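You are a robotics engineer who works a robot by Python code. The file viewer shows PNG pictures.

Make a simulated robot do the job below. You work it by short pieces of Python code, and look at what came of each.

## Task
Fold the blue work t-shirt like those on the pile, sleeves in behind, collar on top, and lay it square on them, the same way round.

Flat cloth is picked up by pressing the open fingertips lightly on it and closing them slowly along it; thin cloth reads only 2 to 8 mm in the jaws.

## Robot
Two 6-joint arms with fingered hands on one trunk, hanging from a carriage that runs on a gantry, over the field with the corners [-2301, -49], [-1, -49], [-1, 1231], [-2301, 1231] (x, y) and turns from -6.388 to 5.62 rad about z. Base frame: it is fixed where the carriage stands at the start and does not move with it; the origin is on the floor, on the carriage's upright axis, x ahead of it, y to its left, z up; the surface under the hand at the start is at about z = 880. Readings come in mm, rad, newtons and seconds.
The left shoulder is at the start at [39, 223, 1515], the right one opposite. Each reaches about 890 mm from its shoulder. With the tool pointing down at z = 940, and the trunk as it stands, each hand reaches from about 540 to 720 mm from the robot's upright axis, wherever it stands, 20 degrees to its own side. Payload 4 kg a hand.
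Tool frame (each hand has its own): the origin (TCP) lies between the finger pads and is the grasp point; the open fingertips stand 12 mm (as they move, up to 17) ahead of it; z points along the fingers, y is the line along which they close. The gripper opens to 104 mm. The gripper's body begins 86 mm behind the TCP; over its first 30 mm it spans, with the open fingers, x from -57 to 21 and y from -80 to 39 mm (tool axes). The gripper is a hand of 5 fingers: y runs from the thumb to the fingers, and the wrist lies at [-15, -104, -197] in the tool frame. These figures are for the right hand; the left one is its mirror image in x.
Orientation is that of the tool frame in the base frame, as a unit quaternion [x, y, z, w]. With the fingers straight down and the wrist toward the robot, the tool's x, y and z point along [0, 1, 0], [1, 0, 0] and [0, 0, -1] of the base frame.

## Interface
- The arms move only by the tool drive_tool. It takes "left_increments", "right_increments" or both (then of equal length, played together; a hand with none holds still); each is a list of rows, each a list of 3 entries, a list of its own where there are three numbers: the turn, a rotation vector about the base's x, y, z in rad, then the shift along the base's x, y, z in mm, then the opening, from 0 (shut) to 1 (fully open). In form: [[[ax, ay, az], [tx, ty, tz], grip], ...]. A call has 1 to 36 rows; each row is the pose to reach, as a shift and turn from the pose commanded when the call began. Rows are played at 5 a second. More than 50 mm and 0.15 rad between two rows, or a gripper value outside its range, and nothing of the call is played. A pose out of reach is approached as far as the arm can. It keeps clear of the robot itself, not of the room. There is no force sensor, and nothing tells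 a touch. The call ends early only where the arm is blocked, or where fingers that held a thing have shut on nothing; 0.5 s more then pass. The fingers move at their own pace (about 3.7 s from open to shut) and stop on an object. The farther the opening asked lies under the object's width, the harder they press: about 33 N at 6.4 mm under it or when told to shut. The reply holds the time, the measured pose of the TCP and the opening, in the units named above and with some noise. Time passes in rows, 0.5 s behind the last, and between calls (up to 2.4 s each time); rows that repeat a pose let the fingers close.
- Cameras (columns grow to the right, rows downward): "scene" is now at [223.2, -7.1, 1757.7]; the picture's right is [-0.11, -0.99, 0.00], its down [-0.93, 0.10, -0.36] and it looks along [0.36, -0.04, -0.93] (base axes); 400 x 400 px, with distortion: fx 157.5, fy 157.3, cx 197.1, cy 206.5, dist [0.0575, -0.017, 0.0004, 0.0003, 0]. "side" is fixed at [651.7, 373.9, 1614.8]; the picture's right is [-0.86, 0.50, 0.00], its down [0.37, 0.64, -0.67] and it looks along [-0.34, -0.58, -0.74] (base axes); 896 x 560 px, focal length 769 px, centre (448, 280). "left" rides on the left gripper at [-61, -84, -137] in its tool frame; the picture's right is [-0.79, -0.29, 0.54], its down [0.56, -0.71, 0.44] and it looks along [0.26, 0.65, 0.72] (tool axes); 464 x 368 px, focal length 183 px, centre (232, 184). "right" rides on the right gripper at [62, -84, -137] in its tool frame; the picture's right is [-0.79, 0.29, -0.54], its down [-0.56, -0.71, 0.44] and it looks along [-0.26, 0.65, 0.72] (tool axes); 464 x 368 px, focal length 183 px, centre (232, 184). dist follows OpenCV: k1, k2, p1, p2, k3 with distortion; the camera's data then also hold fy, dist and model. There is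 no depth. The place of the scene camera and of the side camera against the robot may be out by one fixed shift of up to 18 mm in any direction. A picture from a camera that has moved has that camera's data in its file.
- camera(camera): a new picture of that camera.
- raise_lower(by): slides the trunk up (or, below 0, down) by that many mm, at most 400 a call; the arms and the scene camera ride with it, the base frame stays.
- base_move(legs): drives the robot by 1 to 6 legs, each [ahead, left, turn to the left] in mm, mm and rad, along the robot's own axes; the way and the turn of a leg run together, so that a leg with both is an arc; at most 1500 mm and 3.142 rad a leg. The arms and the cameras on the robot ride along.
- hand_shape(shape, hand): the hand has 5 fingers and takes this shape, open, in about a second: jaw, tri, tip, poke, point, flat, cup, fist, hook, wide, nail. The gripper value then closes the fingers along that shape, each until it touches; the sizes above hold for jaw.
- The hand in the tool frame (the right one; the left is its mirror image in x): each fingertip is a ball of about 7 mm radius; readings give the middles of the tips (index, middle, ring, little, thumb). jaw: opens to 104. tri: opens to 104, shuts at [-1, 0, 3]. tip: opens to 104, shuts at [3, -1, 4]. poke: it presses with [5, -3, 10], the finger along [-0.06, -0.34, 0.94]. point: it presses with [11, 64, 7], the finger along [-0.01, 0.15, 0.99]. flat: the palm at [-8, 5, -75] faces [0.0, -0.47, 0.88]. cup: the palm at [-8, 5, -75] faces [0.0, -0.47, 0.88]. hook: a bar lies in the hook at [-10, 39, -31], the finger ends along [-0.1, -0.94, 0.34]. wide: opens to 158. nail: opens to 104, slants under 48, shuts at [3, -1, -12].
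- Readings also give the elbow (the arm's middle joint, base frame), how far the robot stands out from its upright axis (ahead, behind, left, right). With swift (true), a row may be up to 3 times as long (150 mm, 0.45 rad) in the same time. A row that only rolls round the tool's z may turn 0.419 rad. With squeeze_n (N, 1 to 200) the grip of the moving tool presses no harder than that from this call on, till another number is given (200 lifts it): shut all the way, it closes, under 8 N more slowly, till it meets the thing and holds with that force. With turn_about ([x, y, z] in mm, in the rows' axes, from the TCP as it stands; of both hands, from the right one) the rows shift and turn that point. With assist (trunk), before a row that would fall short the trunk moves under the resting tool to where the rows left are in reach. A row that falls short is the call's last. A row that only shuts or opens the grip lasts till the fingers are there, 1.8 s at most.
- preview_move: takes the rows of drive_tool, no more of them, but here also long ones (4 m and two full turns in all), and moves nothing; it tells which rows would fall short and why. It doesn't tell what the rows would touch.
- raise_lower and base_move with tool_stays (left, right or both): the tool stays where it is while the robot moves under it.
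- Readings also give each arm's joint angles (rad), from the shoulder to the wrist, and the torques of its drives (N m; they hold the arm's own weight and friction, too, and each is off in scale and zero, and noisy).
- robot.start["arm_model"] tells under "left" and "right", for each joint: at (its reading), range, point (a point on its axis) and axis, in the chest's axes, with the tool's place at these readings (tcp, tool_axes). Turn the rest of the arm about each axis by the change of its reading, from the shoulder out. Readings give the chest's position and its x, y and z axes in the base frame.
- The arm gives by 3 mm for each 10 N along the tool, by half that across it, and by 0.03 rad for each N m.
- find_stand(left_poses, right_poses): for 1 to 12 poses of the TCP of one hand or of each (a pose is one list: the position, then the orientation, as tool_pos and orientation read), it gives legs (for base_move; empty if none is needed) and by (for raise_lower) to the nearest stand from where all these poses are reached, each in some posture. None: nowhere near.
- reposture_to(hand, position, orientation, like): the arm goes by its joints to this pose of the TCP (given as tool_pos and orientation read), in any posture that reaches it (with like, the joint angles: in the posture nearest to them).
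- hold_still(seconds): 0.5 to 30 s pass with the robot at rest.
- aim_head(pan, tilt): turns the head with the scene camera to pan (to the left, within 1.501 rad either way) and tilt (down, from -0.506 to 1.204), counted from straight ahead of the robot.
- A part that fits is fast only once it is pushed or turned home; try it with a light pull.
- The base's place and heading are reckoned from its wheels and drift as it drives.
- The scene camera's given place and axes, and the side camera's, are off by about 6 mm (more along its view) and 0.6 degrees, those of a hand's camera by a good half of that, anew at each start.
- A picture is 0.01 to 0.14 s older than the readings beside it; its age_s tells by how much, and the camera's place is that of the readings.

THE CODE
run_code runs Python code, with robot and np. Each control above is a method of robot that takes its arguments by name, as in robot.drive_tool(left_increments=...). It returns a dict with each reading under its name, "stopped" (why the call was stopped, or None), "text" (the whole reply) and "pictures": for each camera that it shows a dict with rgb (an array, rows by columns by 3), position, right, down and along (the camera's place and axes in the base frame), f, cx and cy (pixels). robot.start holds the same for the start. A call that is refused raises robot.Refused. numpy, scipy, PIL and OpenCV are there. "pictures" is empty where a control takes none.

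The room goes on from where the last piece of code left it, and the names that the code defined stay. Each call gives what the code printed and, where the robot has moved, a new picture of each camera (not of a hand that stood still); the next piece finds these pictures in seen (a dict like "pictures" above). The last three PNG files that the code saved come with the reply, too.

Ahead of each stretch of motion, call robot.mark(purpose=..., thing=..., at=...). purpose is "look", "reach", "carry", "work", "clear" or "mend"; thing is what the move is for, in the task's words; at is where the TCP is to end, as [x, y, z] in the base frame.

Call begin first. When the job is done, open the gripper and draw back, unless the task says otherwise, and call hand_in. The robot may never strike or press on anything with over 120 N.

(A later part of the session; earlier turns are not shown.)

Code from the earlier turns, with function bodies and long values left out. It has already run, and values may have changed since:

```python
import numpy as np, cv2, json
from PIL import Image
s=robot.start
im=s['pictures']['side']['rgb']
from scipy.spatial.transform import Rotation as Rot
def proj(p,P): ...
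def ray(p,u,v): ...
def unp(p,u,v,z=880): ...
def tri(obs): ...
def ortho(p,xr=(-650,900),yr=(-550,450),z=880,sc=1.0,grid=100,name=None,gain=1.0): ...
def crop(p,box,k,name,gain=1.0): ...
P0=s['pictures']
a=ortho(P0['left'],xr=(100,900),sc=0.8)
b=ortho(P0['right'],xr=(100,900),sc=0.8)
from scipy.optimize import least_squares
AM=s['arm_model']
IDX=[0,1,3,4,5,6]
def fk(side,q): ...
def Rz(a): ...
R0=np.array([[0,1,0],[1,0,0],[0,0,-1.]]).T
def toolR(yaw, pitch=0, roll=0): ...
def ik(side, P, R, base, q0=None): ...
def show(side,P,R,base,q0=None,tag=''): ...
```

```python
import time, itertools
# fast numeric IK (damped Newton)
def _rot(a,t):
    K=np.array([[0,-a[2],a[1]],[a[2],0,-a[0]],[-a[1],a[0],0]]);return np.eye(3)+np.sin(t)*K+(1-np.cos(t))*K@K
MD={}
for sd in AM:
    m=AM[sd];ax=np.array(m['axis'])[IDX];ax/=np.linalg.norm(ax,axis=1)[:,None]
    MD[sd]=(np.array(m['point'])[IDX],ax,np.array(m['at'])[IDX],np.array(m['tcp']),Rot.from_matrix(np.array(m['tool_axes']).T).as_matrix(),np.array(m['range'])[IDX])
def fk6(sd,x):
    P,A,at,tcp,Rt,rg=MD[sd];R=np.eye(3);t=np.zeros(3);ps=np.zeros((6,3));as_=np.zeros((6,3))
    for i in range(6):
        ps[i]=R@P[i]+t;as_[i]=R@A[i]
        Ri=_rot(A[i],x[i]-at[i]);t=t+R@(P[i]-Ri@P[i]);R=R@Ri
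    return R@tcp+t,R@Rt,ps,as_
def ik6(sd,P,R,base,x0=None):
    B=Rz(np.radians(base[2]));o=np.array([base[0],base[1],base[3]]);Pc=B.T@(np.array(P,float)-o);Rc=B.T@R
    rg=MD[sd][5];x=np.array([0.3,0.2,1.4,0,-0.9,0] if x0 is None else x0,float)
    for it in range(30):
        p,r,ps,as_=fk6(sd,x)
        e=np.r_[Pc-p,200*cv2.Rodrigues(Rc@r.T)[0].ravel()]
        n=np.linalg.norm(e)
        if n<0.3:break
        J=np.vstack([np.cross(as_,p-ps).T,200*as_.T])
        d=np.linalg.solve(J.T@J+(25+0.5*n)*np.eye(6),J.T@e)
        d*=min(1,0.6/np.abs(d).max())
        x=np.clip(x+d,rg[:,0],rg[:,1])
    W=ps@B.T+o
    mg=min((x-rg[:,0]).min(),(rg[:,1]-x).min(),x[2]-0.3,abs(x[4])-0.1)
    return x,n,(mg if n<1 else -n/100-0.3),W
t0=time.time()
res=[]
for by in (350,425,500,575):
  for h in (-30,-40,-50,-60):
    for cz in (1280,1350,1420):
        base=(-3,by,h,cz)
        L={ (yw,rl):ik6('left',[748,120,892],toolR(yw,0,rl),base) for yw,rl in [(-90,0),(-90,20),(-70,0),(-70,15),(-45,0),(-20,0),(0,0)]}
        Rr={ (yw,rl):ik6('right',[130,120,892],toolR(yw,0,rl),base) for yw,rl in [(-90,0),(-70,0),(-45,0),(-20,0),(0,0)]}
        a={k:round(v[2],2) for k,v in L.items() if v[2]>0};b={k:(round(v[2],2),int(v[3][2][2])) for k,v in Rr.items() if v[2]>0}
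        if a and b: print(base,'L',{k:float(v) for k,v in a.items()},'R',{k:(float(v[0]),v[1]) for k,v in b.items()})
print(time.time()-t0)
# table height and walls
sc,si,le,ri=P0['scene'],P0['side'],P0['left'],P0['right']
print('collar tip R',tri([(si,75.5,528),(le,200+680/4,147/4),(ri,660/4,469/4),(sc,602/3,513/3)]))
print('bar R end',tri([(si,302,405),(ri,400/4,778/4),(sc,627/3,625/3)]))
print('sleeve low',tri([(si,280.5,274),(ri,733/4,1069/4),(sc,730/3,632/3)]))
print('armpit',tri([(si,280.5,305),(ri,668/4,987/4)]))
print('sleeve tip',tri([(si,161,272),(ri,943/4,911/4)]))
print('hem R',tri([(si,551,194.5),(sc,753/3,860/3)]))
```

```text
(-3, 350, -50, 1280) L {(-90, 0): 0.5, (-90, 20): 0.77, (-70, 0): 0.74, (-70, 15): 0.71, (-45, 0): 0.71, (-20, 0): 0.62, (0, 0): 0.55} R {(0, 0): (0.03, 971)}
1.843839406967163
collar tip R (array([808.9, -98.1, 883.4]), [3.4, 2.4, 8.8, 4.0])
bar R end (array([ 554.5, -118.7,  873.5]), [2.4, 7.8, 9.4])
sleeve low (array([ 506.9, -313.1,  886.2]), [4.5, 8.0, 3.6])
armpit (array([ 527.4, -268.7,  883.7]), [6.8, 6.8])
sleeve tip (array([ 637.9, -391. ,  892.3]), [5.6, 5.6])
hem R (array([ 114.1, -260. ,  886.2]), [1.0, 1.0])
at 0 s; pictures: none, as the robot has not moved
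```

```python
def scan(Lp,Rp,bys,hs,czs,Lo,Ro,bxs=(-3,),top=12,minel=965):
    out=[]
    for base in itertools.product(bxs,bys,hs,czs):
        best={}
        for sd,Ps,Os in (('right',Rp,Ro),('left',Lp,Lo)):
            r={}
            for o in Os:
                mg=9;x=None;el=9999
                for P in Ps:
                    x,n,m,W=ik6(sd,P,toolR(*o),base,x);mg=min(mg,m);el=min(el,W[2][2])
                    if mg<0:break
                if mg>0 and el>minel:r[o]=(round(float(mg),2),int(el))
            best[sd]=r
            if not r:break
        if len(best)==2 and best['left']:
            out.append((min(max(v[0] for v in best[k].values()) for k in best),base,best))
    out.sort(key=lambda a:-a[0])
    for o in out[:top]:print(o)
    return out
print('pick')
o=scan([[745,120,892]],[[125,120,892]],range(250,451,40),range(-70,-29,5),(1270,1300,1330,1360),[(-90,0,0),(-90,0,20),(0,0,0),(-45,0,0)],[(-90,0,0),(-45,0,0),(0,0,0),(20,0,0),(45,0,0),(90,0,0)])
print('lay')
o=scan([[640,-220,900]],[[20,-220,900]],range(-40,251,40),range(-70,-29,5),(1300,1350,1400),[(-90,0,0),(-90,0,20),(0,0,0),(-45,0,0)],[(-90,0,0),(-45,0,0),(0,0,0),(20,0,0),(45,0,0),(90,0,0)])
```

```text
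pick
(0.07, (-3, 290, -45, 1300), {'right': {(20, 0, 0): (0.07, 1017)}, 'left': {(-90, 0, 0): (0.53, 1110), (-90, 0, 20): (0.76, 1042), (0, 0, 0): (0.53, 1040), (-45, 0, 0): (0.7, 1041)}})
(0.07, (-3, 450, -50, 1330), {'right': {(20, 0, 0): (0.07, 1003)}, 'left': {(-90, 0, 20): (0.34, 1141), (-45, 0, 0): (0.21, 1154)}})
(0.04, (-3, 370, -40, 1360), {'right': {(45, 0, 0): (0.04, 1044)}, 'left': {(-90, 0, 20): (0.23, 1177), (-45, 0, 0): (0.12, 1185)}})
(0.04, (-3, 410, -45, 1360), {'right': {(20, 0, 0): (0.04, 1043), (45, 0, 0): (0.01, 1029)}, 'left': {(-90, 0, 20): (0.18, 1183), (-45, 0, 0): (0.0, 1202)}})
(0.03, (-3, 410, -40, 1300), {'right': {(20, 0, 0): (0.03, 979)}, 'left': {(-90, 0, 20): (0.27, 1137), (-45, 0, 0): (0.15, 1150)}})
(0.02, (-3, 450, -50, 1300), {'right': {(20, 0, 0): (0.02, 976)}, 'left': {(-90, 0, 20): (0.48, 1104), (-45, 0, 0): (0.38, 1114)}})
(0.01, (-3, 250, -40, 1300), {'right': {(45, 0, 0): (0.01, 1022)}, 'left': {(-90, 0, 0): (0.47, 1118), (-90, 0, 20): (0.72, 1043), (0, 0, 0): (0.49, 1039), (-45, 0, 0): (0.66, 1042)}})
(0.01, (-3, 290, -50, 1330), {'right': {(20, 0, 0): (0.01, 1054)}, 'left': {(-90, 0, 0): (0.59, 1121), (-90, 0, 20): (0.88, 1064), (0, 0, 0): (0.64, 1054), (-45, 0, 0): (0.81, 1060)}})
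(0.01, (-3, 330, -50, 1300), {'right': {(0, 0, 0): (0.01, 1016)}, 'left': {(-90, 0, 0): (0.55, 1107), (-90, 0, 20): (0.81, 1043), (0, 0, 0): (0.58, 1043), (-45, 0, 0): (0.74, 1042)}})
(0.01, (-3, 450, -45, 1300), {'right': {(0, 0, 0): (0.01, 983)}, 'left': {(-90, 0, 20): (0.2, 1148)}})
(0.0, (-3, 450, -55, 1360), {'right': {(20, 0, 0): (0.0, 1041)}, 'left': {(-90, 0, 20): (0.42, 1147), (-45, 0, 0): (0.31, 1155)}})
(0.0, (-3, 450, -50, 1360), {'right': {(20, 0, 0): (0.11, 1030)}, 'left': {(-90, 0, 20): (0.0, 1210)}})
lay
(0.45, (-3, 200, -60, 1400), {'right': {(-45, 0, 0): (0.16, 1070), (0, 0, 0): (0.45, 1055), (20, 0, 0): (0.28, 1056), (45, 0, 0): (0.02, 1060)}, 'left': {(-90, 0, 20): (0.52, 1142), (-45, 0, 0): (0.46, 1153)}})
(0.41, (-3, 200, -55, 1400), {'right': {(-45, 0, 0): (0.25, 1069), (0, 0, 0): (0.41, 1063), (20, 0, 0): (0.4, 1063), (45, 0, 0): (0.11, 1062)}, 'left': {(-90, 0, 20): (0.41, 1168), (-45, 0, 0): (0.24, 1184)}})
(0.4, (-3, 240, -65, 1400), {'right': {(-45, 0, 0): (0.16, 1064), (0, 0, 0): (0.4, 1057), (20, 0, 0): (0.23, 1063)}, 'left': {(-90, 0, 20): (0.49, 1155), (-45, 0, 0): (0.34, 1169)}})
(0.37, (-3, 160, -55, 1400), {'right': {(-45, 0, 0): (0.12, 1088), (0, 0, 0): (0.33, 1064), (20, 0, 0): (0.37, 1061), (45, 0, 0): (0.09, 1057)}, 'left': {(-90, 0, 0): (0.25, 1203), (-90, 0, 20): (0.48, 1133), (0, 0, 0): (0.15, 1184), (-45, 0, 0): (0.44, 1142)}})
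(0.37, (-3, 240, -60, 1350), {'right': {(-45, 0, 0): (0.24, 1009), (0, 0, 0): (0.37, 1009), (20, 0, 0): (0.2, 1014)}, 'left': {(-90, 0, 20): (0.49, 1120), (-45, 0, 0): (0.39, 1136)}})
(0.36, (-3, 160, -60, 1400), {'right': {(-45, 0, 0): (0.04, 1090), (0, 0, 0): (0.36, 1058), (20, 0, 0): (0.26, 1054)}, 'left': {(-90, 0, 0): (0.51, 1166), (-90, 0, 20): (0.58, 1117), (0, 0, 0): (0.38, 1153), (-45, 0, 0): (0.53, 1123)}})
(0.34, (-3, 160, -50, 1400), {'right': {(-45, 0, 0): (0.21, 1090), (0, 0, 0): (0.28, 1080), (20, 0, 0): (0.34, 1078), (45, 0, 0): (0.22, 1068)}, 'left': {(-90, 0, 20): (0.39, 1155), (-45, 0, 0): (0.35, 1167)}})
(0.34, (-3, 200, -60, 1350), {'right': {(-45, 0, 0): (0.11, 1022), (0, 0, 0): (0.34, 1005), (20, 0, 0): (0.17, 1007)}, 'left': {(-90, 0, 0): (0.47, 1143), (-90, 0, 20): (0.53, 1088), (0, 0, 0): (0.29, 1138), (-45, 0, 0): (0.49, 1098)}})
(0.33, (-3, 200, -65, 1400), {'right': {(-45, 0, 0): (0.07, 1076), (0, 0, 0): (0.33, 1055), (20, 0, 0): (0.21, 1057)}, 'left': {(-90, 0, 0): (0.41, 1180), (-90, 0, 20): (0.62, 1125), (0, 0, 0): (0.24, 1172), (-45, 0, 0): (0.58, 1133)}})
(0.32, (-3, 240, -55, 1350), {'right': {(-90, 0, 0): (0.02, 1030), (-45, 0, 0): (0.31, 1007), (0, 0, 0): (0.37, 1021), (20, 0, 0): (0.33, 1025), (45, 0, 0): (0.04, 1026)}, 'left': {(-90, 0, 20): (0.32, 1153), (-45, 0, 0): (0.11, 1177)}})
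(0.31, (-3, 120, -55, 1400), {'right': {(0, 0, 0): (0.26, 1072), (20, 0, 0): (0.31, 1063), (45, 0, 0): (0.06, 1055)}, 'left': {(-90, 0, 0): (0.58, 1157), (-90, 0, 20): (0.53, 1110), (0, 0, 0): (0.37, 1140), (-45, 0, 0): (0.48, 1116)}})
(0.31, (-3, 200, -55, 1350), {'right': {(-45, 0, 0): (0.22, 1018), (0, 0, 0): (0.27, 1015), (20, 0, 0): (0.31, 1018), (45, 0, 0): (0.03, 1016)}, 'left': {(-90, 0, 0): (0.14, 1193), (-90, 0, 20): (0.43, 1108), (-45, 0, 0): (0.4, 1120)}})
at 0 s; pictures: none, as the robot has not moved
```

```python
o=scan([[745,120,892],[745,120,950]],[[127,110,892],[127,110,950]],range(310,451,20),range(-56,-41,2),(1290,1310,1330),[(-90,0,0),(-80,0,0)],[(10,0,0),(15,0,0),(20,0,0),(25,0,0)],top=10)
print('pile corner',tri([(si,724,166),(sc,740/3,1068/3)]))
for z in (905,915,925):
    print(z,[unp(si,*uv,z) for uv in [(724,166),(744,146.5),(823,124),(872,122),(886,128),(783,224)]],[unp(sc,*uv,z) for uv in [(505/3,1048/3),(740/3,1068/3),(520/3,1028/3)]])
# wall: foot of the upright beam, crossing of the beams
print('beam crossing',tri([(si,117,24),(sc,872/3,443/3)]),tri([(si,66,39),(sc,860/3,457/3)]))
for y in (-450,-470,-490):
    d=ray(si,66,39);print(y,(si['position']+d*(y-si['position'][1])/d[1]).round())
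```

```text
pile corner (array([-130.5, -175.6,  897.1]), [0.8, 0.8])
905 [array([-121.2, -170.1,  905. ]), array([-178.2, -188.4,  905. ]), array([-321.4, -168.3,  905. ]), array([-389.9, -134.3,  905. ]), array([-395.9, -113.6,  905. ]), array([-104.1,  -41.7,  905. ])] [array([-71.7, 147. , 905. ]), array([-127.8, -173.4,  905. ]), array([-52.5, 125.2, 905. ])]
915 [array([-110.3, -162.4,  915. ]), array([-166.5, -180.5,  915. ]), array([-307.7, -160.6,  915. ]), array([-375.2, -127.2,  915. ]), array([-381.1, -106.7,  915. ]), array([-93.4, -35.8, 915. ])] [array([-68.2, 145.2, 915. ]), array([-123.7, -171.5,  915. ]), array([-49.3, 123.6, 915. ])]
925 [array([ -99.4, -154.7,  925. ]), array([-154.8, -172.6,  925. ]), array([-294., -153.,  925.]), array([-360.5, -120. ,  925. ]), array([-366.4,  -99.8,  925. ]), array([-82.8, -30. , 925. ])] [array([-64.8, 143.4, 925. ]), array([-119.5, -169.5,  925. ]), array([-46. , 122.1, 925. ])]
beam crossing (array([ 599.8, -398. , 1243.9]), [28.5, 28.5]) (array([ 636.7, -433.3, 1201.4]), [5.6, 5.6])
-450 [ 633. -450. 1188.]
-470 [ 633. -470. 1177.]
-490 [ 632. -490. 1167.]
at 0 s; pictures: none, as the robot has not moved
```

```python
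def ikall(sd,P,R,base):
    out=[]
    for x0 in ([0.3,0.2,1.4,0,-0.9,0],[0,0,1.4,1.5,-0.7,-1.5],[0,0,1.4,-1.5,-0.7,1.5],[0,0,1.4,1.5,0.7,-1.5],[0,0,1.4,-1.5,0.7,1.5],[0,0,1.4,2.6,1,2.6],[0,0,1.4,-2.6,1,-2.6],[0,0,1.4,0,0.7,0]):
        x,n,m,W=ik6(sd,P,R,base,x0)
        if n<1 and not any(np.abs(x-o[0]).max()<0.1 for o in out): out.append((x,m,W))
    return out
for base in [(-3,330,-50,1300),(-3,370,-50,1320),(-3,400,-48,1320),(-3,370,-45,1300),(-3,300,-45,1300)]:
    print(base)
    for yw in (0,15,30):
        for z in (892,950):
            print('  R',yw,z,[(x.round(2),int(W[2][2])) for x,m,W in ikall('right',[127,110,z],toolR(yw),base)])
    for z in (892,950):
        print('  L',z,[(x.round(2),int(W[2][2])) for x,m,W in ikall('left',[745,120,z],toolR(-90),base)])
```

```text
(-3, 330, -50, 1300)
  R 0 892 [(array([-0.55, -0.29,  2.42, -2.83,  1.52,  2.11]), 1002)]
  R 0 950 []
  R 15 892 [(array([-0.43, -0.19,  2.35, -2.71,  1.67,  2.01]), 979)]
  R 15 950 [(array([-0.33, -0.24,  2.49, -2.74,  1.9 ,  2.08]), 974)]
  R 30 892 [(array([-0.32, -0.15,  2.28, -2.63,  1.83,  1.85]), 967)]
  R 30 950 []
  L 892 [(array([ 0.81,  0.44,  0.85,  0.84, -1.35, -1.01]), 1107), (array([ 0.88,  0.55,  0.42, -2.15,  1.21,  1.76]), 1136)]
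  L 950 [(array([ 0.81,  0.47,  1.02,  0.84, -1.48, -0.89]), 1110), (array([ 0.86,  0.59,  0.63, -2.17,  1.34,  1.91]), 1137)]
(-3, 370, -50, 1320)
  R 0 892 [(array([-0.41, -0.07,  2.3 , -2.7 ,  1.47,  2.28]), 992)]
  R 0 950 [(array([-0.32, -0.08,  2.45, -2.72,  1.69,  2.37]), 984)]
  R 15 892 [(array([-0.32, -0.01,  2.22, -2.57,  1.6 ,  2.11]), 983)]
  R 15 950 [(array([-0.22, -0.02,  2.36, -2.56,  1.79,  2.23]), 977)]
  R 30 892 [(array([-0.23,  0.  ,  2.15, -2.5 ,  1.74,  1.92]), 978)]
  R 30 950 [(array([-0.14, -0.01,  2.27, -2.47,  1.92,  2.05]), 974)]
  L 892 [(array([ 1.04,  0.35,  0.42,  0.77, -1.17, -1.17]), 1181)]
  L 950 [(array([ 0.93,  0.38,  0.79,  0.75, -1.37, -0.97]), 1152), (array([ 0.99,  0.5 ,  0.38, -2.24,  1.22,  1.82]), 1181)]
(-3, 400, -48, 1320)
  R 0 892 [(array([-0.33,  0.11,  2.26, -2.6 ,  1.44,  2.42]), 986)]
  R 0 950 [(array([-0.23,  0.13,  2.39, -2.58,  1.64,  2.55]), 980)]
  R 15 892 [(array([-0.25,  0.14,  2.18, -2.46,  1.54,  2.22]), 982)]
  R 15 950 [(array([-0.16,  0.16,  2.3 , -2.43,  1.71,  2.36]), 979)]
  R 30 892 [(array([-0.17,  0.14,  2.09, -2.38,  1.68,  2.  ]), 979)]
  R 30 950 [(array([-0.08,  0.15,  2.21, -2.33,  1.84,  2.15]), 978)]
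  L 892 []
  L 950 []
(-3, 370, -45, 1300)
  R 0 892 [(array([-0.41,  0.07,  2.39, -2.66,  1.47,  2.48]), 973)]
  R 0 950 []
  R 15 892 [(array([-0.33,  0.13,  2.31, -2.5 ,  1.57,  2.29]), 967)]
  R 15 950 [(array([-0.21,  0.15,  2.44, -2.46,  1.76,  2.45]), 960)]
  R 30 892 [(array([-0.24,  0.13,  2.23, -2.39,  1.7 ,  2.09]), 961)]
  R 30 950 [(array([-0.13,  0.14,  2.34, -2.34,  1.87,  2.25]), 958)]
  L 892 []
  L 950 [(array([ 1.09,  0.26,  0.59,  0.67, -1.35, -1.03]), 1171), (array([ 1.23,  0.4 ,  0.03, -2.34,  1.13,  1.7 ]), 1221)]
(-3, 300, -45, 1300)
  R 0 892 [(array([-0.71, -0.38,  2.48, -2.86,  1.41,  2.06]), 1038)]
  R 0 950 []
  R 15 892 [(array([-0.57, -0.23,  2.43, -2.74,  1.59,  2.  ]), 1001)]
  R 15 950 []
  R 30 892 [(array([-0.45, -0.17,  2.36, -2.65,  1.76,  1.88]), 981)]
  R 30 950 [(array([-0.36, -0.22,  2.5 , -2.67,  1.98,  1.97]), 974)]
  L 892 [(array([ 0.87,  0.37,  0.78,  0.8 , -1.36, -1.07]), 1116), (array([ 0.94,  0.49,  0.34, -2.2 ,  1.21,  1.69]), 1146)]
  L 950 [(array([ 0.86,  0.39,  0.97,  0.8 , -1.5 , -0.95]), 1116), (array([ 0.92,  0.52,  0.58, -2.22,  1.35,  1.85]), 1142)]
at 0 s; pictures: none, as the robot has not moved
```

```python
out=[]
for base in itertools.product((-3,),range(390,531,20),range(-60,-43,2),(1290,1310,1330,1350,1370)):
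    rb=max([(ik6('right',[132,110,892],toolR(yw),base,[-0.2,0,2.2,0.5,-1.4,-0.9])+(yw,)) for yw in (0,10,20)],key=lambda a:a[2])
    if rb[2]<0.03 or rb[3][2][2]<965: continue
    for rl in (0,10):
        lb=ik6('left',[735,120,892],toolR(-85,0,rl),base,[0.8,0.44,0.85,0.84,-1.35,-1.0])
        if lb[2]>0.1: out.append((min(rb[2],lb[2]/2),base,rb[4],rb[0].round(2),rb[3][2].round(),rl,lb[0].round(2)))
out.sort(key=lambda a:-a[0])
for o in [o for o in out if o[5]==0][:6]:print(o)
print()
for o in [o for o in out if o[5]==10][:6]:print(o)
```

```text
(np.float64(0.07839103598366576), (-3, 430, -46, 1310), 20, array([-0.16, -0.32,  2.33,  0.31, -1.92, -1.1 ]), array([-73., 339., 983.]), 10, array([ 1.01,  0.14,  0.53,  0.48, -1.  , -0.99]))
(np.float64(0.07819813697956901), (-3, 470, -54, 1330), 20, array([-0.02, -0.32,  2.11,  0.32, -1.9 , -1.19]), array([ -57.,  351., 1003.]), 10, array([ 0.97,  0.24,  0.52,  0.53, -0.94, -0.95]))
(np.float64(0.07115140449819346), (-3, 490, -54, 1290), 10, array([ 0.03, -0.33,  2.2 ,  0.27, -1.93, -1.02]), array([-46., 360., 966.]), 10, array([ 1.01,  0.22,  0.56,  0.47, -1.01, -0.89]))
(np.float64(0.06919846283591463), (-3, 530, -60, 1290), 10, array([ 0.17, -0.33,  2.01,  0.29, -1.93, -1.07]), array([-36., 366., 975.]), 10, array([ 1.04,  0.29,  0.47,  0.49, -0.95, -0.87]))
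(np.float64(0.06617566961077004), (-3, 510, -58, 1310), 10, array([ 0.08, -0.34,  2.05,  0.27, -1.88, -1.08]), array([-45., 369., 989.]), 10, array([ 1.03,  0.27,  0.44,  0.51, -0.92, -0.92]))
(np.float64(0.06301438519816), (-3, 510, -60, 1330), 20, array([ 0.13, -0.33,  1.93,  0.33, -1.91, -1.24]), array([ -45.,  357., 1011.]), 10, array([ 1.  ,  0.31,  0.43,  0.55, -0.88, -0.94]))
at 0 s; pictures: none, as the robot has not moved
```

```python
def rmap(sd,x,o,base,ys,zs,x0):
    print(sd,'x',x,o,base);print('     ',' '.join('%5d'%y for y in ys))
    for z in zs:
        row=[]
        for y in ys:
            q,n,m,W=ik6(sd,[x,y,z],toolR(*o),base,x0);row.append('%5.2f'%m if m>0 else '    .')
        print('%5d'%z,' '.join(row))
QRf=[-0.32,-0.01,2.22,-2.57,1.6,2.11];QL=[0.8,0.44,0.85,0.84,-1.35,-1.0]
base=(-3,350,-50,1310)
for x,o in ((129,(15,0,0)),(50,(15,0,0)),(50,(15,30,0)),(50,(0,45,0))):
    rmap('right',x,o,base,range(150,-251,-50),range(1200,850,-50),QRf)
for x,o in ((745,(-90,0,0)),(650,(-90,0,0)),(650,(-90,0,30)),(650,(-90,30,30))):
    rmap('left',x,o,base,range(150,-251,-50),range(1200,850,-50),QL)
```

```text
right x 129 (15, 0, 0) (-3, 350, -50, 1310)
        150   100    50     0   -50  -100  -150  -200  -250
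 1200     .     .     .     .     .     .     .     .     .
 1150     .     .     .     .     .     .  0.01  0.04  0.05
 1100     .     .     .     .  0.01  0.07  0.11  0.13  0.14
 1050     .     .     .  0.03  0.12  0.18  0.21  0.22  0.23
 1000     .     .  0.07  0.16  0.24  0.28  0.30  0.31  0.32
  950  0.00  0.11  0.23  0.29  0.34  0.38  0.39  0.40  0.40
  900  0.08  0.23  0.33  0.42  0.45  0.47  0.48  0.49  0.49
right x 50 (15, 0, 0) (-3, 350, -50, 1310)
        150   100    50     0   -50  -100  -150  -200  -250
 1200     .     .     .     .  0.04  0.08  0.06  0.03     .
 1150     .     .     .     .  0.15  0.23  0.20  0.15  0.10
 1100     .     .     .  0.12  0.26  0.36  0.32  0.26  0.20
 1050     .     .  0.00  0.15  0.30  0.47  0.41  0.35  0.29
 1000     .     .  0.06  0.20  0.35  0.51  0.49  0.43  0.38
  950     .  0.02  0.14  0.27  0.42  0.58  0.55  0.50  0.45
  900  0.05  0.14  0.25  0.37  0.51  0.65  0.61  0.57  0.52
right x 50 (15, 30, 0) (-3, 350, -50, 1310)
        150   100    50     0   -50  -100  -150  -200  -250
 1200     .     .     .     .     .     .     .  0.68  0.54
 1150     .     .     .     .     .     .     .  0.81  0.60
 1100     .     .     .     .     .     .  0.65  0.82  0.63
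 1050     .     .     .     .     .  0.52  0.72  0.81  0.64
 1000  0.04  0.12  0.22  0.34  0.47  0.63  0.81  0.79  0.64
  950  0.19  0.26  0.36  0.47  0.60  0.75  0.90  0.76  0.63
  900  0.33  0.42  0.50  0.61  0.73  0.88  0.85  0.73  0.62
right x 50 (0, 45, 0) (-3, 350, -50, 1310)
        150   100    50     0   -50  -100  -150  -200  -250
 1200     .     .     .     .     .     .     .     .     .
 1150     .     .     .     .     .     .     .     .  0.64
 1100     .     .     .     .     .     .     .     .  0.72
 1050     .  0.03  0.06     .     .     .  0.37  0.60  0.79
 1000  0.07  0.18  0.23  0.30  0.36  0.44  0.57  0.71  0.86
  950  0.13  0.24  0.34  0.44  0.53  0.60  0.69  0.81  0.94
  900  0.19  0.29  0.39  0.50  0.61  0.72  0.80  0.90  0.83
left x 745 (-90, 0, 0) (-3, 350, -50, 1310)
        150   100    50     0   -50  -100  -150  -200  -250
 1200  0.10  0.18  0.32     .     .     .     .     .     .
 1150  0.18  0.24  0.36     .     .     .     .     .     .
 1100  0.26  0.32  0.43     .     .     .     .     .     .
 1050  0.35  0.40  0.44     .     .     .     .     .     .
 1000  0.45  0.50  0.34     .     .     .     .     .     .
  950  0.54  0.53     .     .     .     .     .     .     .
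  900  0.59  0.30     .     .     .     .     .     .     .
left x 650 (-90, 0, 0) (-3, 350, -50, 1310)
        150   100    50     0   -50  -100  -150  -200  -250
 1200     .     .  0.05  0.15  0.30     .     .     .     .
 1150  0.10  0.08  0.12  0.21  0.35  0.17     .     .     .
 1100  0.19  0.17  0.21  0.29  0.42  0.19     .     .     .
 1050  0.29  0.27  0.30  0.38  0.48  0.11     .     .     .
 1000  0.39  0.37  0.40  0.48  0.47     .     .     .     .
  950  0.48  0.47  0.51  0.54  0.44     .     .     .     .
  900  0.58  0.58  0.62  0.54  0.20     .     .     .     .
left x 650 (-90, 0, 30) (-3, 350, -50, 1310)
        150   100    50     0   -50  -100  -150  -200  -250
 1200  0.08  0.11  0.18  0.29  0.31  0.26  0.22     .     .
 1150  0.20  0.21  0.28  0.37  0.31  0.26  0.22     .     .
 1100  0.33  0.33  0.39  0.38  0.31  0.26  0.22     .     .
 1050  0.46  0.45  0.47  0.38  0.31  0.26  0.23     .     .
 1000  0.58  0.59  0.47  0.38  0.31  0.27  0.23     .     .
  950  0.65  0.57  0.46  0.38  0.32  0.27  0.06     .     .
  900  0.68  0.56  0.46  0.38  0.32  0.28     .     .     .
left x 650 (-90, 30, 30) (-3, 350, -50, 1310)
        150   100    50     0   -50  -100  -150  -200  -250
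 1200  0.40  0.48  0.59  0.66  0.54  0.45  0.37  0.32     .
 1150  0.41  0.49  0.60  0.67  0.54  0.45  0.38  0.32     .
 1100  0.45  0.53  0.63  0.66  0.54  0.45  0.38  0.33     .
 1050  0.50  0.58  0.69  0.65  0.54  0.45  0.38  0.33     .
 1000  0.58  0.66  0.77  0.64  0.54  0.45  0.39  0.31     .
  950  0.56  0.68  0.74  0.63  0.53  0.46  0.40     .     .
  900  0.54  0.62  0.67  0.62  0.53  0.46  0.30     .     .
at 0 s; pictures: none, as the robot has not moved
```

```python
ST=dict(s)
def upd(r):
    global ST
    ST.update({k:v for k,v in r.items() if k!='pictures'})
    if r.get('stopped'): print('STOPPED:',r['stopped'])
    return r
def basepose():
    c=np.array(ST['chest position']);ax=np.array(ST['chest axes'])
    b=ST['robot x, y, heading']
    return (c[0],c[1],float(np.degrees(b[2])),c[2])
def status():
    for sd in ('left','right'):
        print(sd,ST[sd+'_tool_pos'],'open',ST[sd+'_opening'],'q',np.array(ST[sd+'_joint angles'])[IDX],'elbow',ST[sd+'_elbow'],'tq',np.array(ST[sd+'_joint torques'])[IDX])
    print('base',ST['robot x, y, heading'],'chest',ST['chest position'],'t',ST['t'])
def leg_to(x,y,hdeg,frm=None):
    b=frm or basepose();th=np.radians(hdeg-b[2])
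    d=Rz(np.radians(b[2])).T@np.array([x-b[0],y-b[1],0])
    if abs(th)<1e-4: return [float(d[0]),float(d[1]),0.0]
    M=np.array([[np.sin(th),-(1-np.cos(th))],[1-np.cos(th),np.sin(th)]])/th
    v=np.linalg.solve(M,d[:2]);return [float(v[0]),float(v[1]),float(th)]
lg=leg_to(-4,360,-50);print(lg)
robot.mark(purpose='reach',thing='blue work t-shirt',at=[740,120,892])
r=upd(robot.base_move(legs=[lg]));print(r['text'])
```

```text
[-159.82436407540223, 335.6104128186172, -0.8736646259971648]
t: 2.9
left_tool_pos: [528.0, 31.0, 980.7]
left_orientation: [0.94, 0.34, 0.0, 0.0]
left_opening: 103.7
left_shape: jaw
left_fingertips: [[-10.4, 58.1, 4.1], [10.0, 58.6, 3.9], [30.8, 58.7, 0.1], [55.3, 54.4, -17.6], [-0.2, -58.4, 2.2]]
left_joint angles: [0.316, -0.152, 0.0, 1.267, -0.178, -0.942, 0.056]
left_joint torques: [13.83, -3.11, 0.43, 9.33, -0.97, 0.77, 0.01]
left_elbow: [240.0, 332.0, 1201.0]
right_tool_pos: [113.6, -214.1, 1116.1]
right_orientation: [0.941, 0.337, 0.001, 0.0]
right_opening: 103.7
right_shape: jaw
right_fingertips: [[11.4, 58.3, 3.0], [-10.2, 59.6, 3.4], [-30.5, 59.2, -0.5], [-55.2, 54.6, -19.2], [0.6, -59.5, 2.1]]
right_joint angles: [0.175, 0.463, 0.0, 1.847, -2.723, 1.349, -3.011]
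right_joint torques: [15.48, 7.92, 0.78, 5.44, 0.93, -0.66, 0.04]
right_elbow: [-214.0, 21.0, 1217.0]
trunk travel left (down, up): [-688.0, 112.0]
robot x, y, heading: [-6.2, 360.6, -0.878]
stands out: [670.0, 90.0, 290.0, 440.0]
chest position: [-3.6, 356.7, 1514.8]
chest axes: [[0.6397, -0.7686, -0.0001], [0.7686, 0.6397, 0.0], [0.0001, -0.0001, 1.0]]
head pan, tilt: [-0.112, 1.201]
at 3 s; pictures: scene, right, left, side
```

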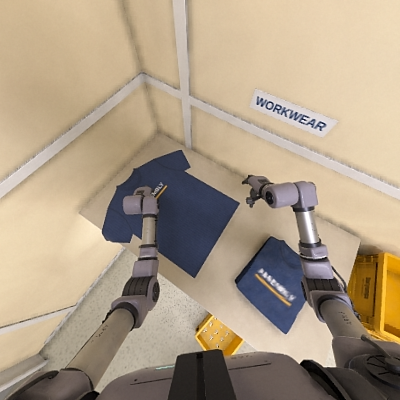

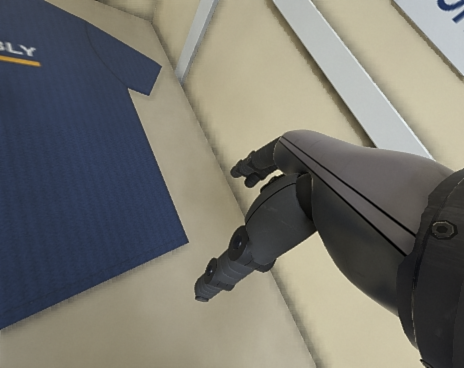

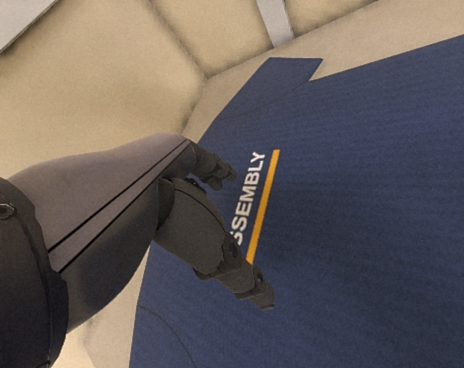

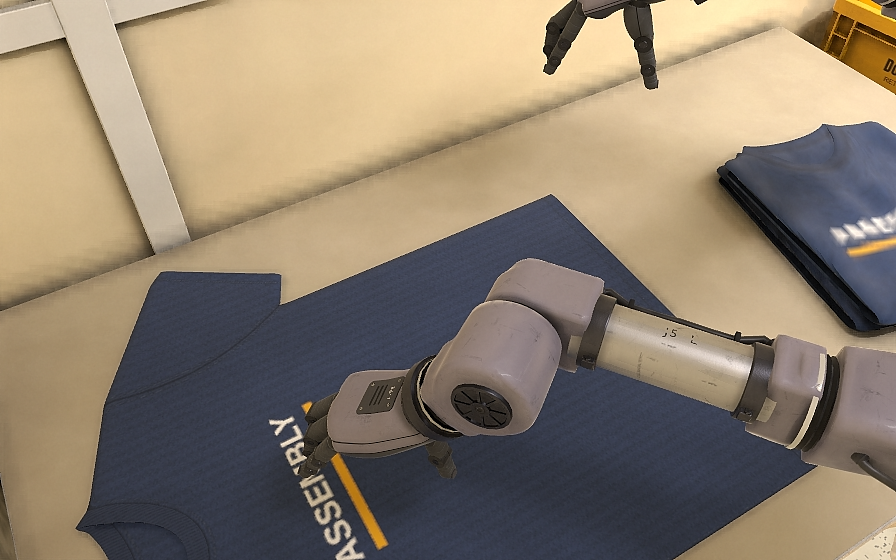

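```python
P1=dict(seen)
for k in P1: print(k,P1[k]['position'])
a=ortho(P1['scene'],xr=(-480,0),yr=(-260,220),z=908,sc=1.8,grid=50,gain=1.3);b=ortho(P1['side'],xr=(-480,0),yr=(-260,220),z=908,sc=1.8,grid=50,gain=1.3)
Image.fromarray(np.hstack([a,b])).save('o1.png')
a=ortho(P1['scene'],xr=(-550,900),sc=0.8);b=ortho(P1['right'],xr=(-550,900),sc=0.8)
Image.fromarray(np.hstack([a,b])).save('o2.png')
crop(P1['side'],(696,100,896,350),5,'c1.png',1.3)
```

```text
scene [ 134.4  179.9 1757.7]
right [ 106.7 -110.2 1254.9]
left [ 427.5   56.7 1117.2]
side [ 651.7  373.9 1614.8]
at 3 s; pictures: o1.png, o2.png, c1.png
```

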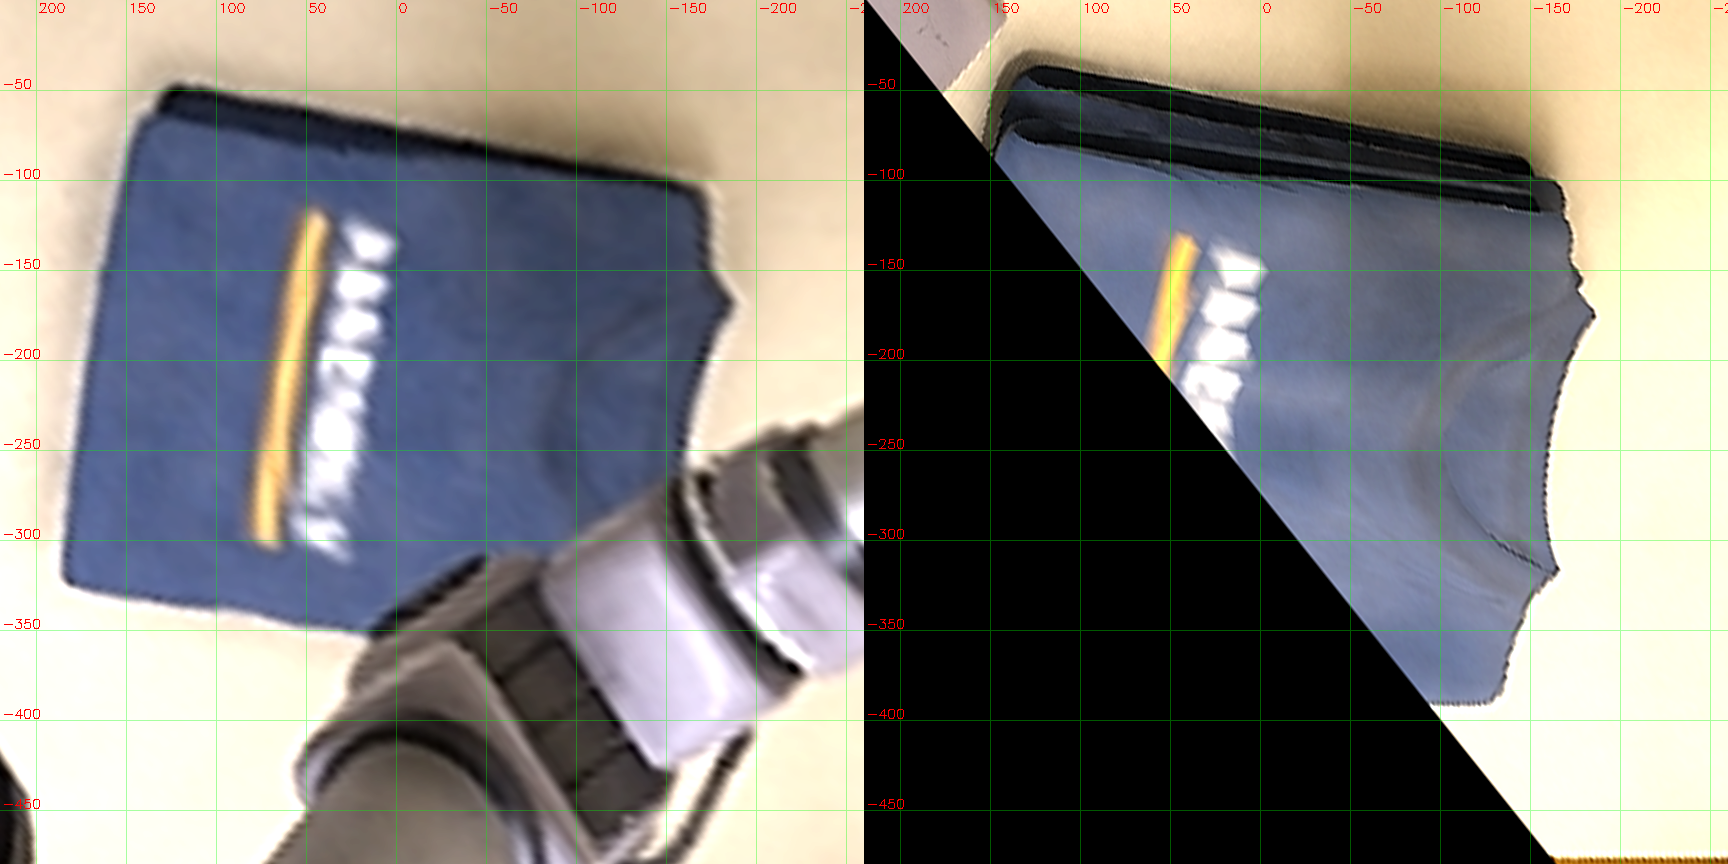

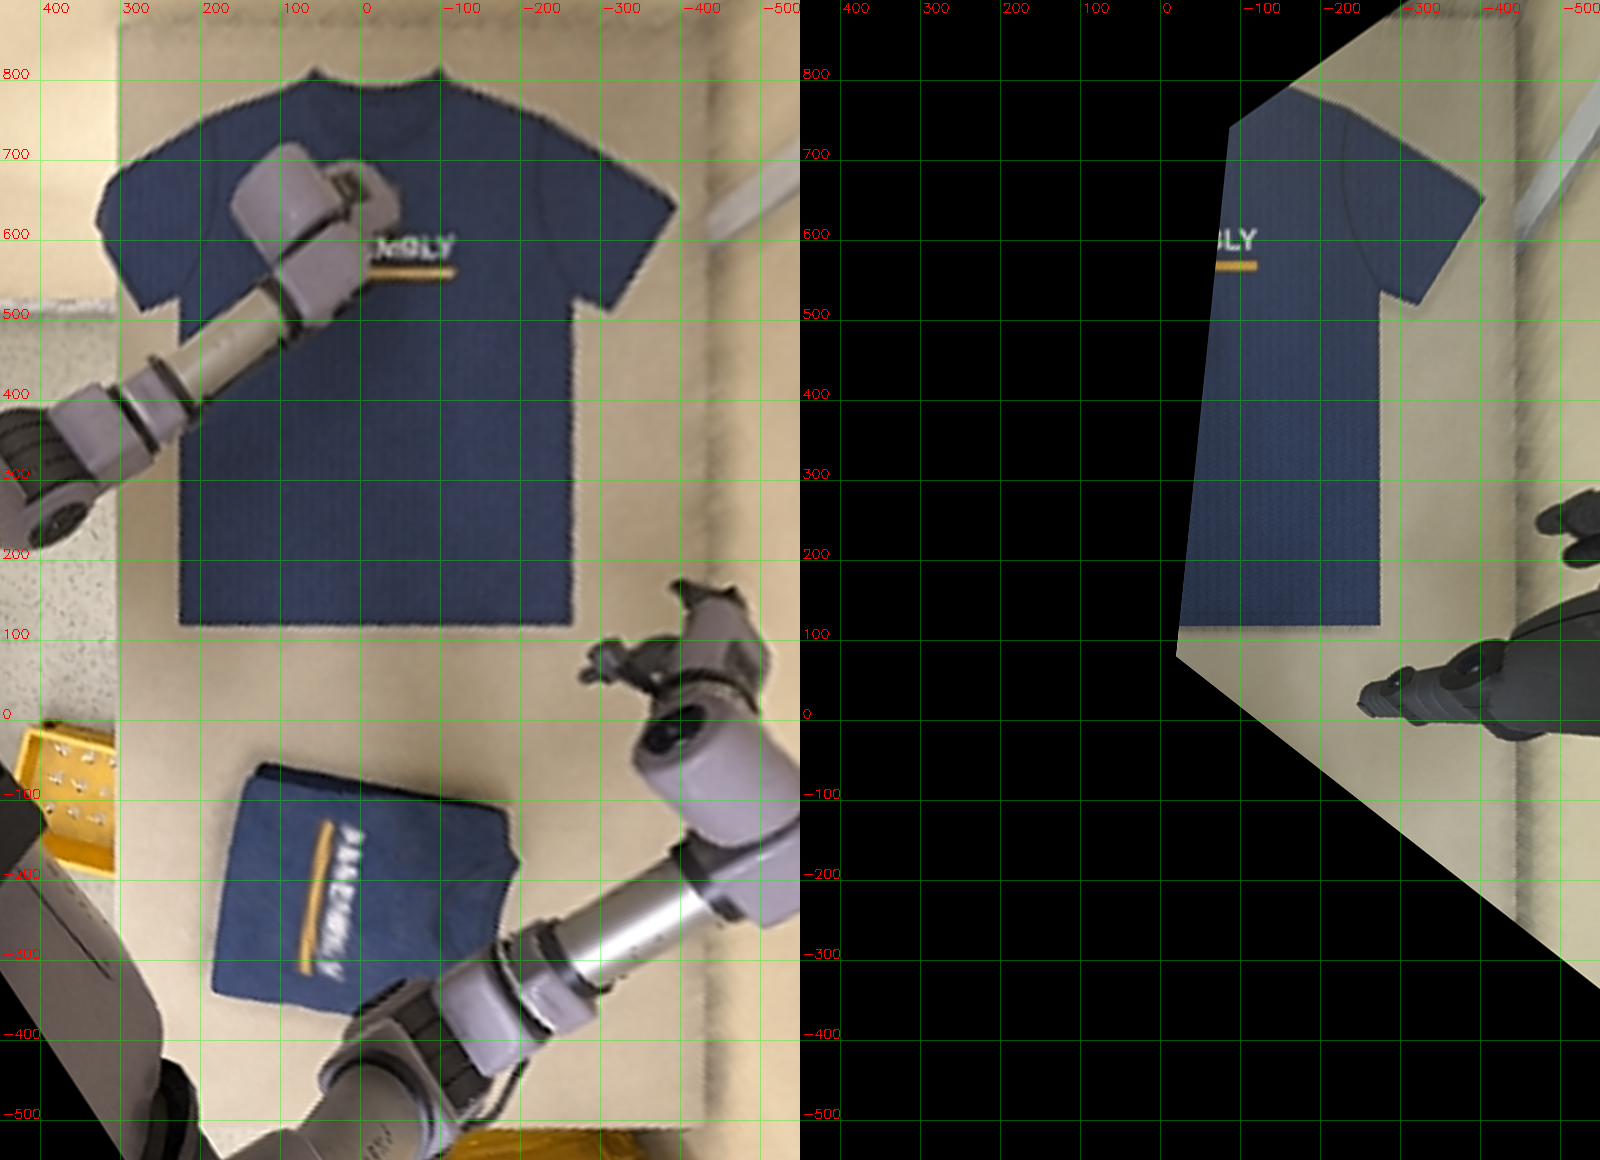

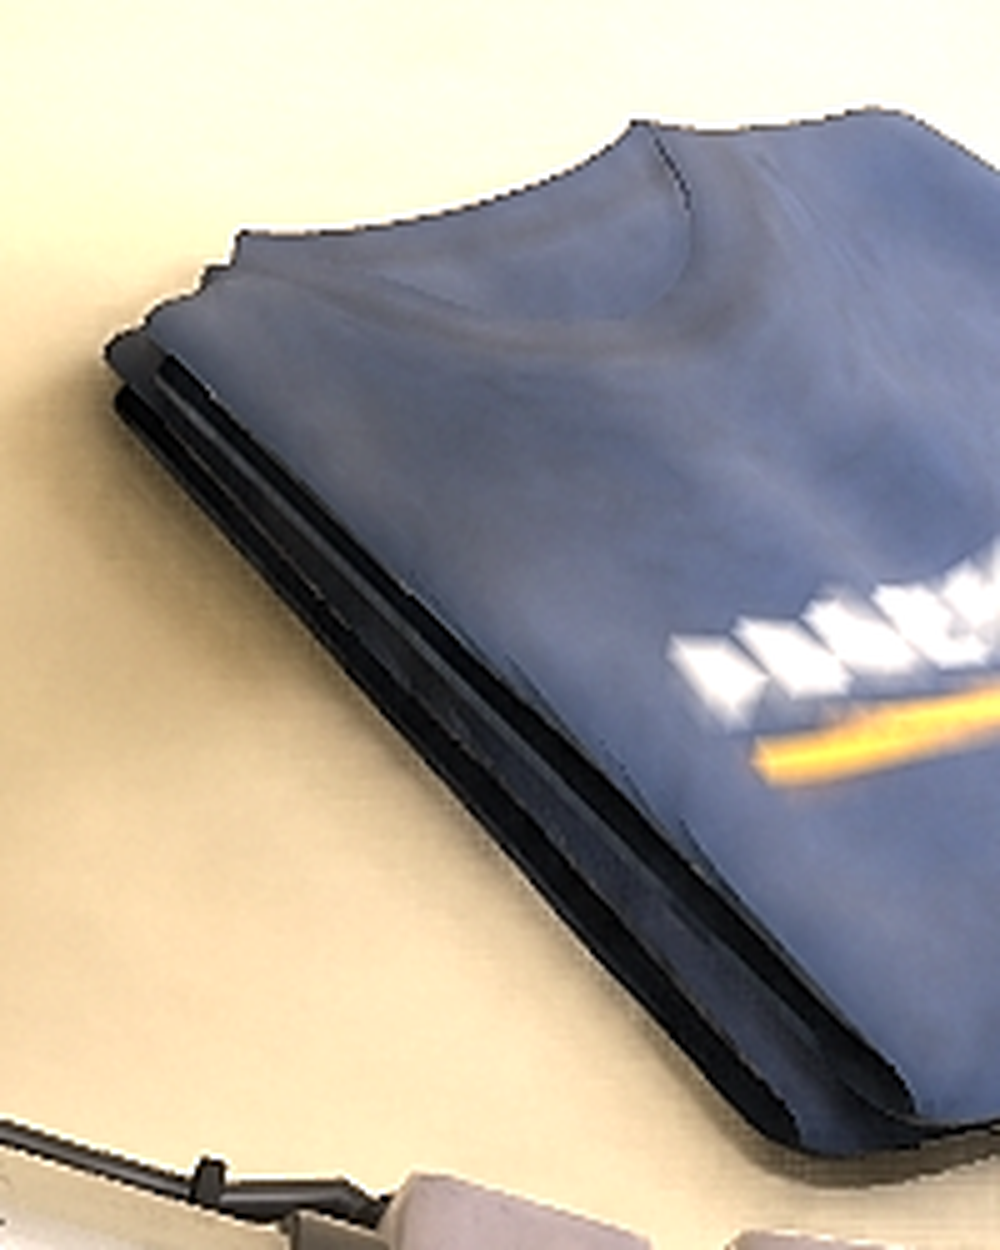

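```python
from scipy.spatial.transform import Slerp
from scipy.interpolate import PchipInterpolator
CMD={};GR={'left':1.0,'right':1.0}
def meas(sd): return np.array(ST[sd+'_tool_pos'],float),Rot.from_quat(ST[sd+'_orientation']).as_matrix()
def sync(*sds):
    for sd in sds or ('left','right'): CMD[sd]=meas(sd)
sync()
def rows_for(sd,wps):
    # wps: list of (row index, pos, R, grip); smooth path from the commanded pose
    p0,R0_=CMD[sd]
    ts=[0]+[w[0] for w in wps]
    P=np.array([p0]+[w[1] for w in wps],float)
    Rs=[R0_]
    for w in wps: Rs.append(Rs[-1] if w[2] is None else w[2])
    G=[GR[sd]]
    for w in wps: G.append(G[-1] if w[3] is None else w[3])
    tt=np.arange(1,ts[-1]+1)
    Pi=PchipInterpolator(ts,P)(tt) if len(ts)>2 else P[0]+np.outer(tt/ts[-1],P[1]-P[0])
    Ri=Slerp(ts,Rot.from_matrix(np.array(Rs)))(tt)
    Gi=np.interp(tt,ts,G)
    rows=[[[float(v) for v in (Ri[i]*Rot.from_matrix(R0_).inv()).as_rotvec()],[float(v) for v in Pi[i]-p0],float(np.clip(Gi[i],0,1))] for i in range(len(tt))]
    return rows,(Pi[-1],Ri[-1].as_matrix()),float(Gi[-1])
def go(L=None,R=None,preview=False,**kw):
    a={};ends={}
    for sd,w in (('left',L),('right',R)):
        if w: rows,e,g=rows_for(sd,w);a[sd+'_increments']=rows;ends[sd]=(e,g)
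    if preview:
        r=robot.preview_move(**a);print(r['text']);return r
    r=upd(robot.drive_tool(**a,**kw))
    for sd,(e,g) in ends.items():
        CMD[sd]=e;GR[sd]=g
        print(sd,'cmd',e[0].round(1),'meas-cmd',(meas(sd)[0]-e[0]).round(1),'rot err',Rot.from_matrix(meas(sd)[1]@e[1].T).as_rotvec().round(3),'open',ST[sd+'_opening'])
    return r
def quat(R): return [float(v) for v in Rot.from_matrix(R).as_quat()]
def q7(x): return [float(v) for v in (x[0],x[1],0,x[2],x[3],x[4],x[5])]
b=basepose();print(b)
for cz in (1300,1315,1330):
    bb=(b[0],b[1],b[2],cz)
    for z in (892,935):
        x,n,m,W=ik6('left',[748,117,z],toolR(-90),bb,QL);x2,n2,m2,W2=ik6('right',[152,110,z],toolR(12),bb,QRf)
        print(cz,z,x.round(2),round(n,1),x2.round(2),round(n2,1),W2[2].round())
go(L=[(8,[748,117,1145],toolR(-90),0.58)],preview=True)
```

```text
(np.float64(-3.6), np.float64(356.7), -50.30569441248628, np.float64(1514.8))
1300 892 [ 0.93  0.39  0.66  0.78 -1.29 -1.06] 0.2 [-0.32 -0.2   2.28 -2.74  1.68  2.07] 0.1 [-146.  286.  970.]
1300 935 [ 0.9   0.41  0.84  0.78 -1.4  -0.96] 0.1 [-0.25 -0.23  2.38 -2.76  1.83  2.12] 0.0 [-123.  276.  968.]
1315 892 [ 0.97  0.38  0.55  0.78 -1.23 -1.12] 0.0 [-0.33 -0.19  2.24 -2.73  1.62  2.05] 0.0 [-152.  288.  986.]
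1315 935 [ 0.91  0.4   0.79  0.78 -1.36 -0.99] 0.1 [-0.28 -0.22  2.34 -2.76  1.78  2.1 ] 0.2 [-132.  280.  984.]
1330 892 [ 1.07  0.37  0.31  0.79 -1.13 -1.23] 0.7 [-0.35 -0.18  2.2  -2.72  1.57  2.03] 0.0 [-158.  289. 1001.]
1330 935 [ 0.92  0.39  0.73  0.78 -1.32 -1.02] 0.1 [-0.3  -0.21  2.31 -2.75  1.72  2.08] 0.1 [-140.  283.  999.]
every row is in reach
left fingertips at the last pose, as now bent (base frame): [[737.0, 59.0, 1142.0], [758.0, 58.0, 1141.0], [779.0, 58.0, 1145.0], [803.0, 62.0, 1163.0], [748.0, 176.0, 1143.0]]
at 3 s; pictures: scene, side
```

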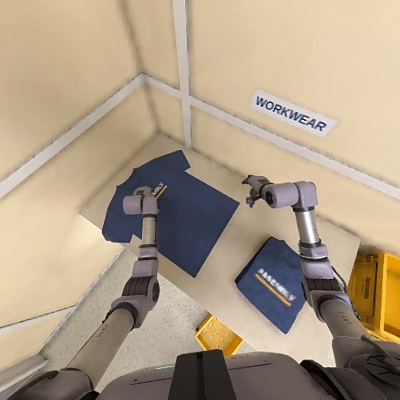

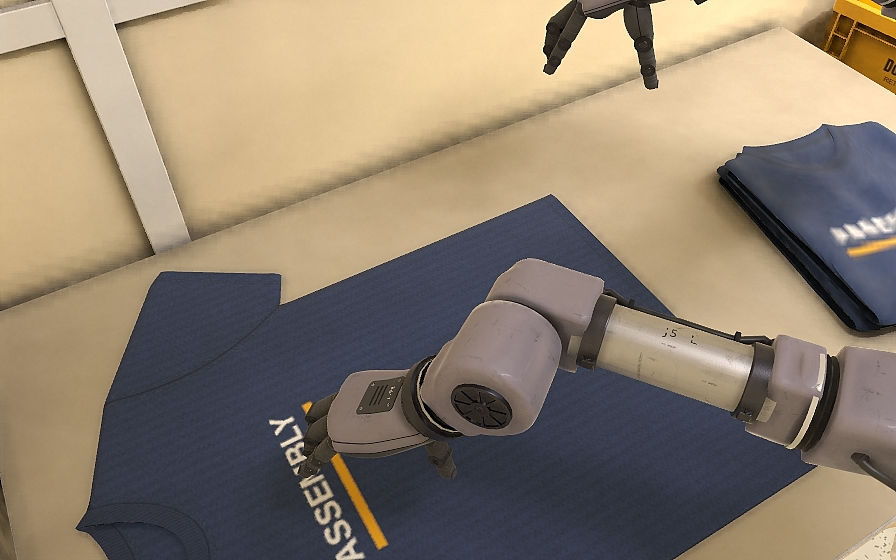

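```python
robot.mark(purpose='reach',thing='blue work t-shirt',at=[152,110,935])
xr_,n,m,W=ik6('right',[152,108,1140],toolR(15),basepose(),QRf);print(xr_.round(2),n)
r=upd(robot.reposture_to(hand='right',position=[152,108,1140],orientation=quat(toolR(15)),like=q7(xr_)))
status();sync()
robot.mark(purpose='reach',thing='blue work t-shirt',at=[748,117,935])
go(L=[(8,[748,117,1140],toolR(-90),0.55)],R=[(8,[152,108,1140],toolR(15),0.5)])
status()
```

```text
[-0.24 -0.2   2.33 -2.72  1.82  2.09] 0.20196110807218612
left [527.9, 30.9, 980.7] open 103.7 q [ 0.316 -0.152  1.267 -0.178 -0.942  0.056] elbow [240.0, 332.0, 1201.0] tq [14.15 -4.02  9.44 -0.92  0.81 -0.01]
right [151.8, 107.8, 1140.2] open 103.7 q [-0.237 -0.194  2.334 -2.716  1.822  2.094] elbow [-130.0, 264.0, 1179.0] tq [ 5.66 -4.7   5.29  1.79 -0.45 -0.03]
base [-6.1, 360.9, -0.88] chest [-3.6, 356.9, 1514.8] t 8.7
left cmd [ 748.  117. 1140.] meas-cmd [0.2 0.3 0.1] rot err [-0.002  0.004 -0.006] open 55.3
right cmd [ 152.  108. 1140.] meas-cmd [0.2 0.3 0.1] rot err [ 0.    -0.003 -0.005] open 47.3
left [748.2, 117.3, 1140.1] open 55.3 q [ 0.916  0.401  0.789  0.784 -1.375 -0.99 ] elbow [470.0, 348.0, 1346.0] tq [20.35  3.68  9.23 -0.29  0.54  0.06]
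right [152.2, 108.3, 1140.1] open 47.3 q [-0.243 -0.199  2.337 -2.723  1.817  2.094] elbow [-130.1, 267.0, 1180.0] tq [ 6.16 -5.53  4.58  1.6  -0.25  0.01]
base [-6.0, 360.9, -0.878] chest [-3.7, 357.0, 1514.7] t 10.8
at 11 s; pictures: scene, right, left, side
```

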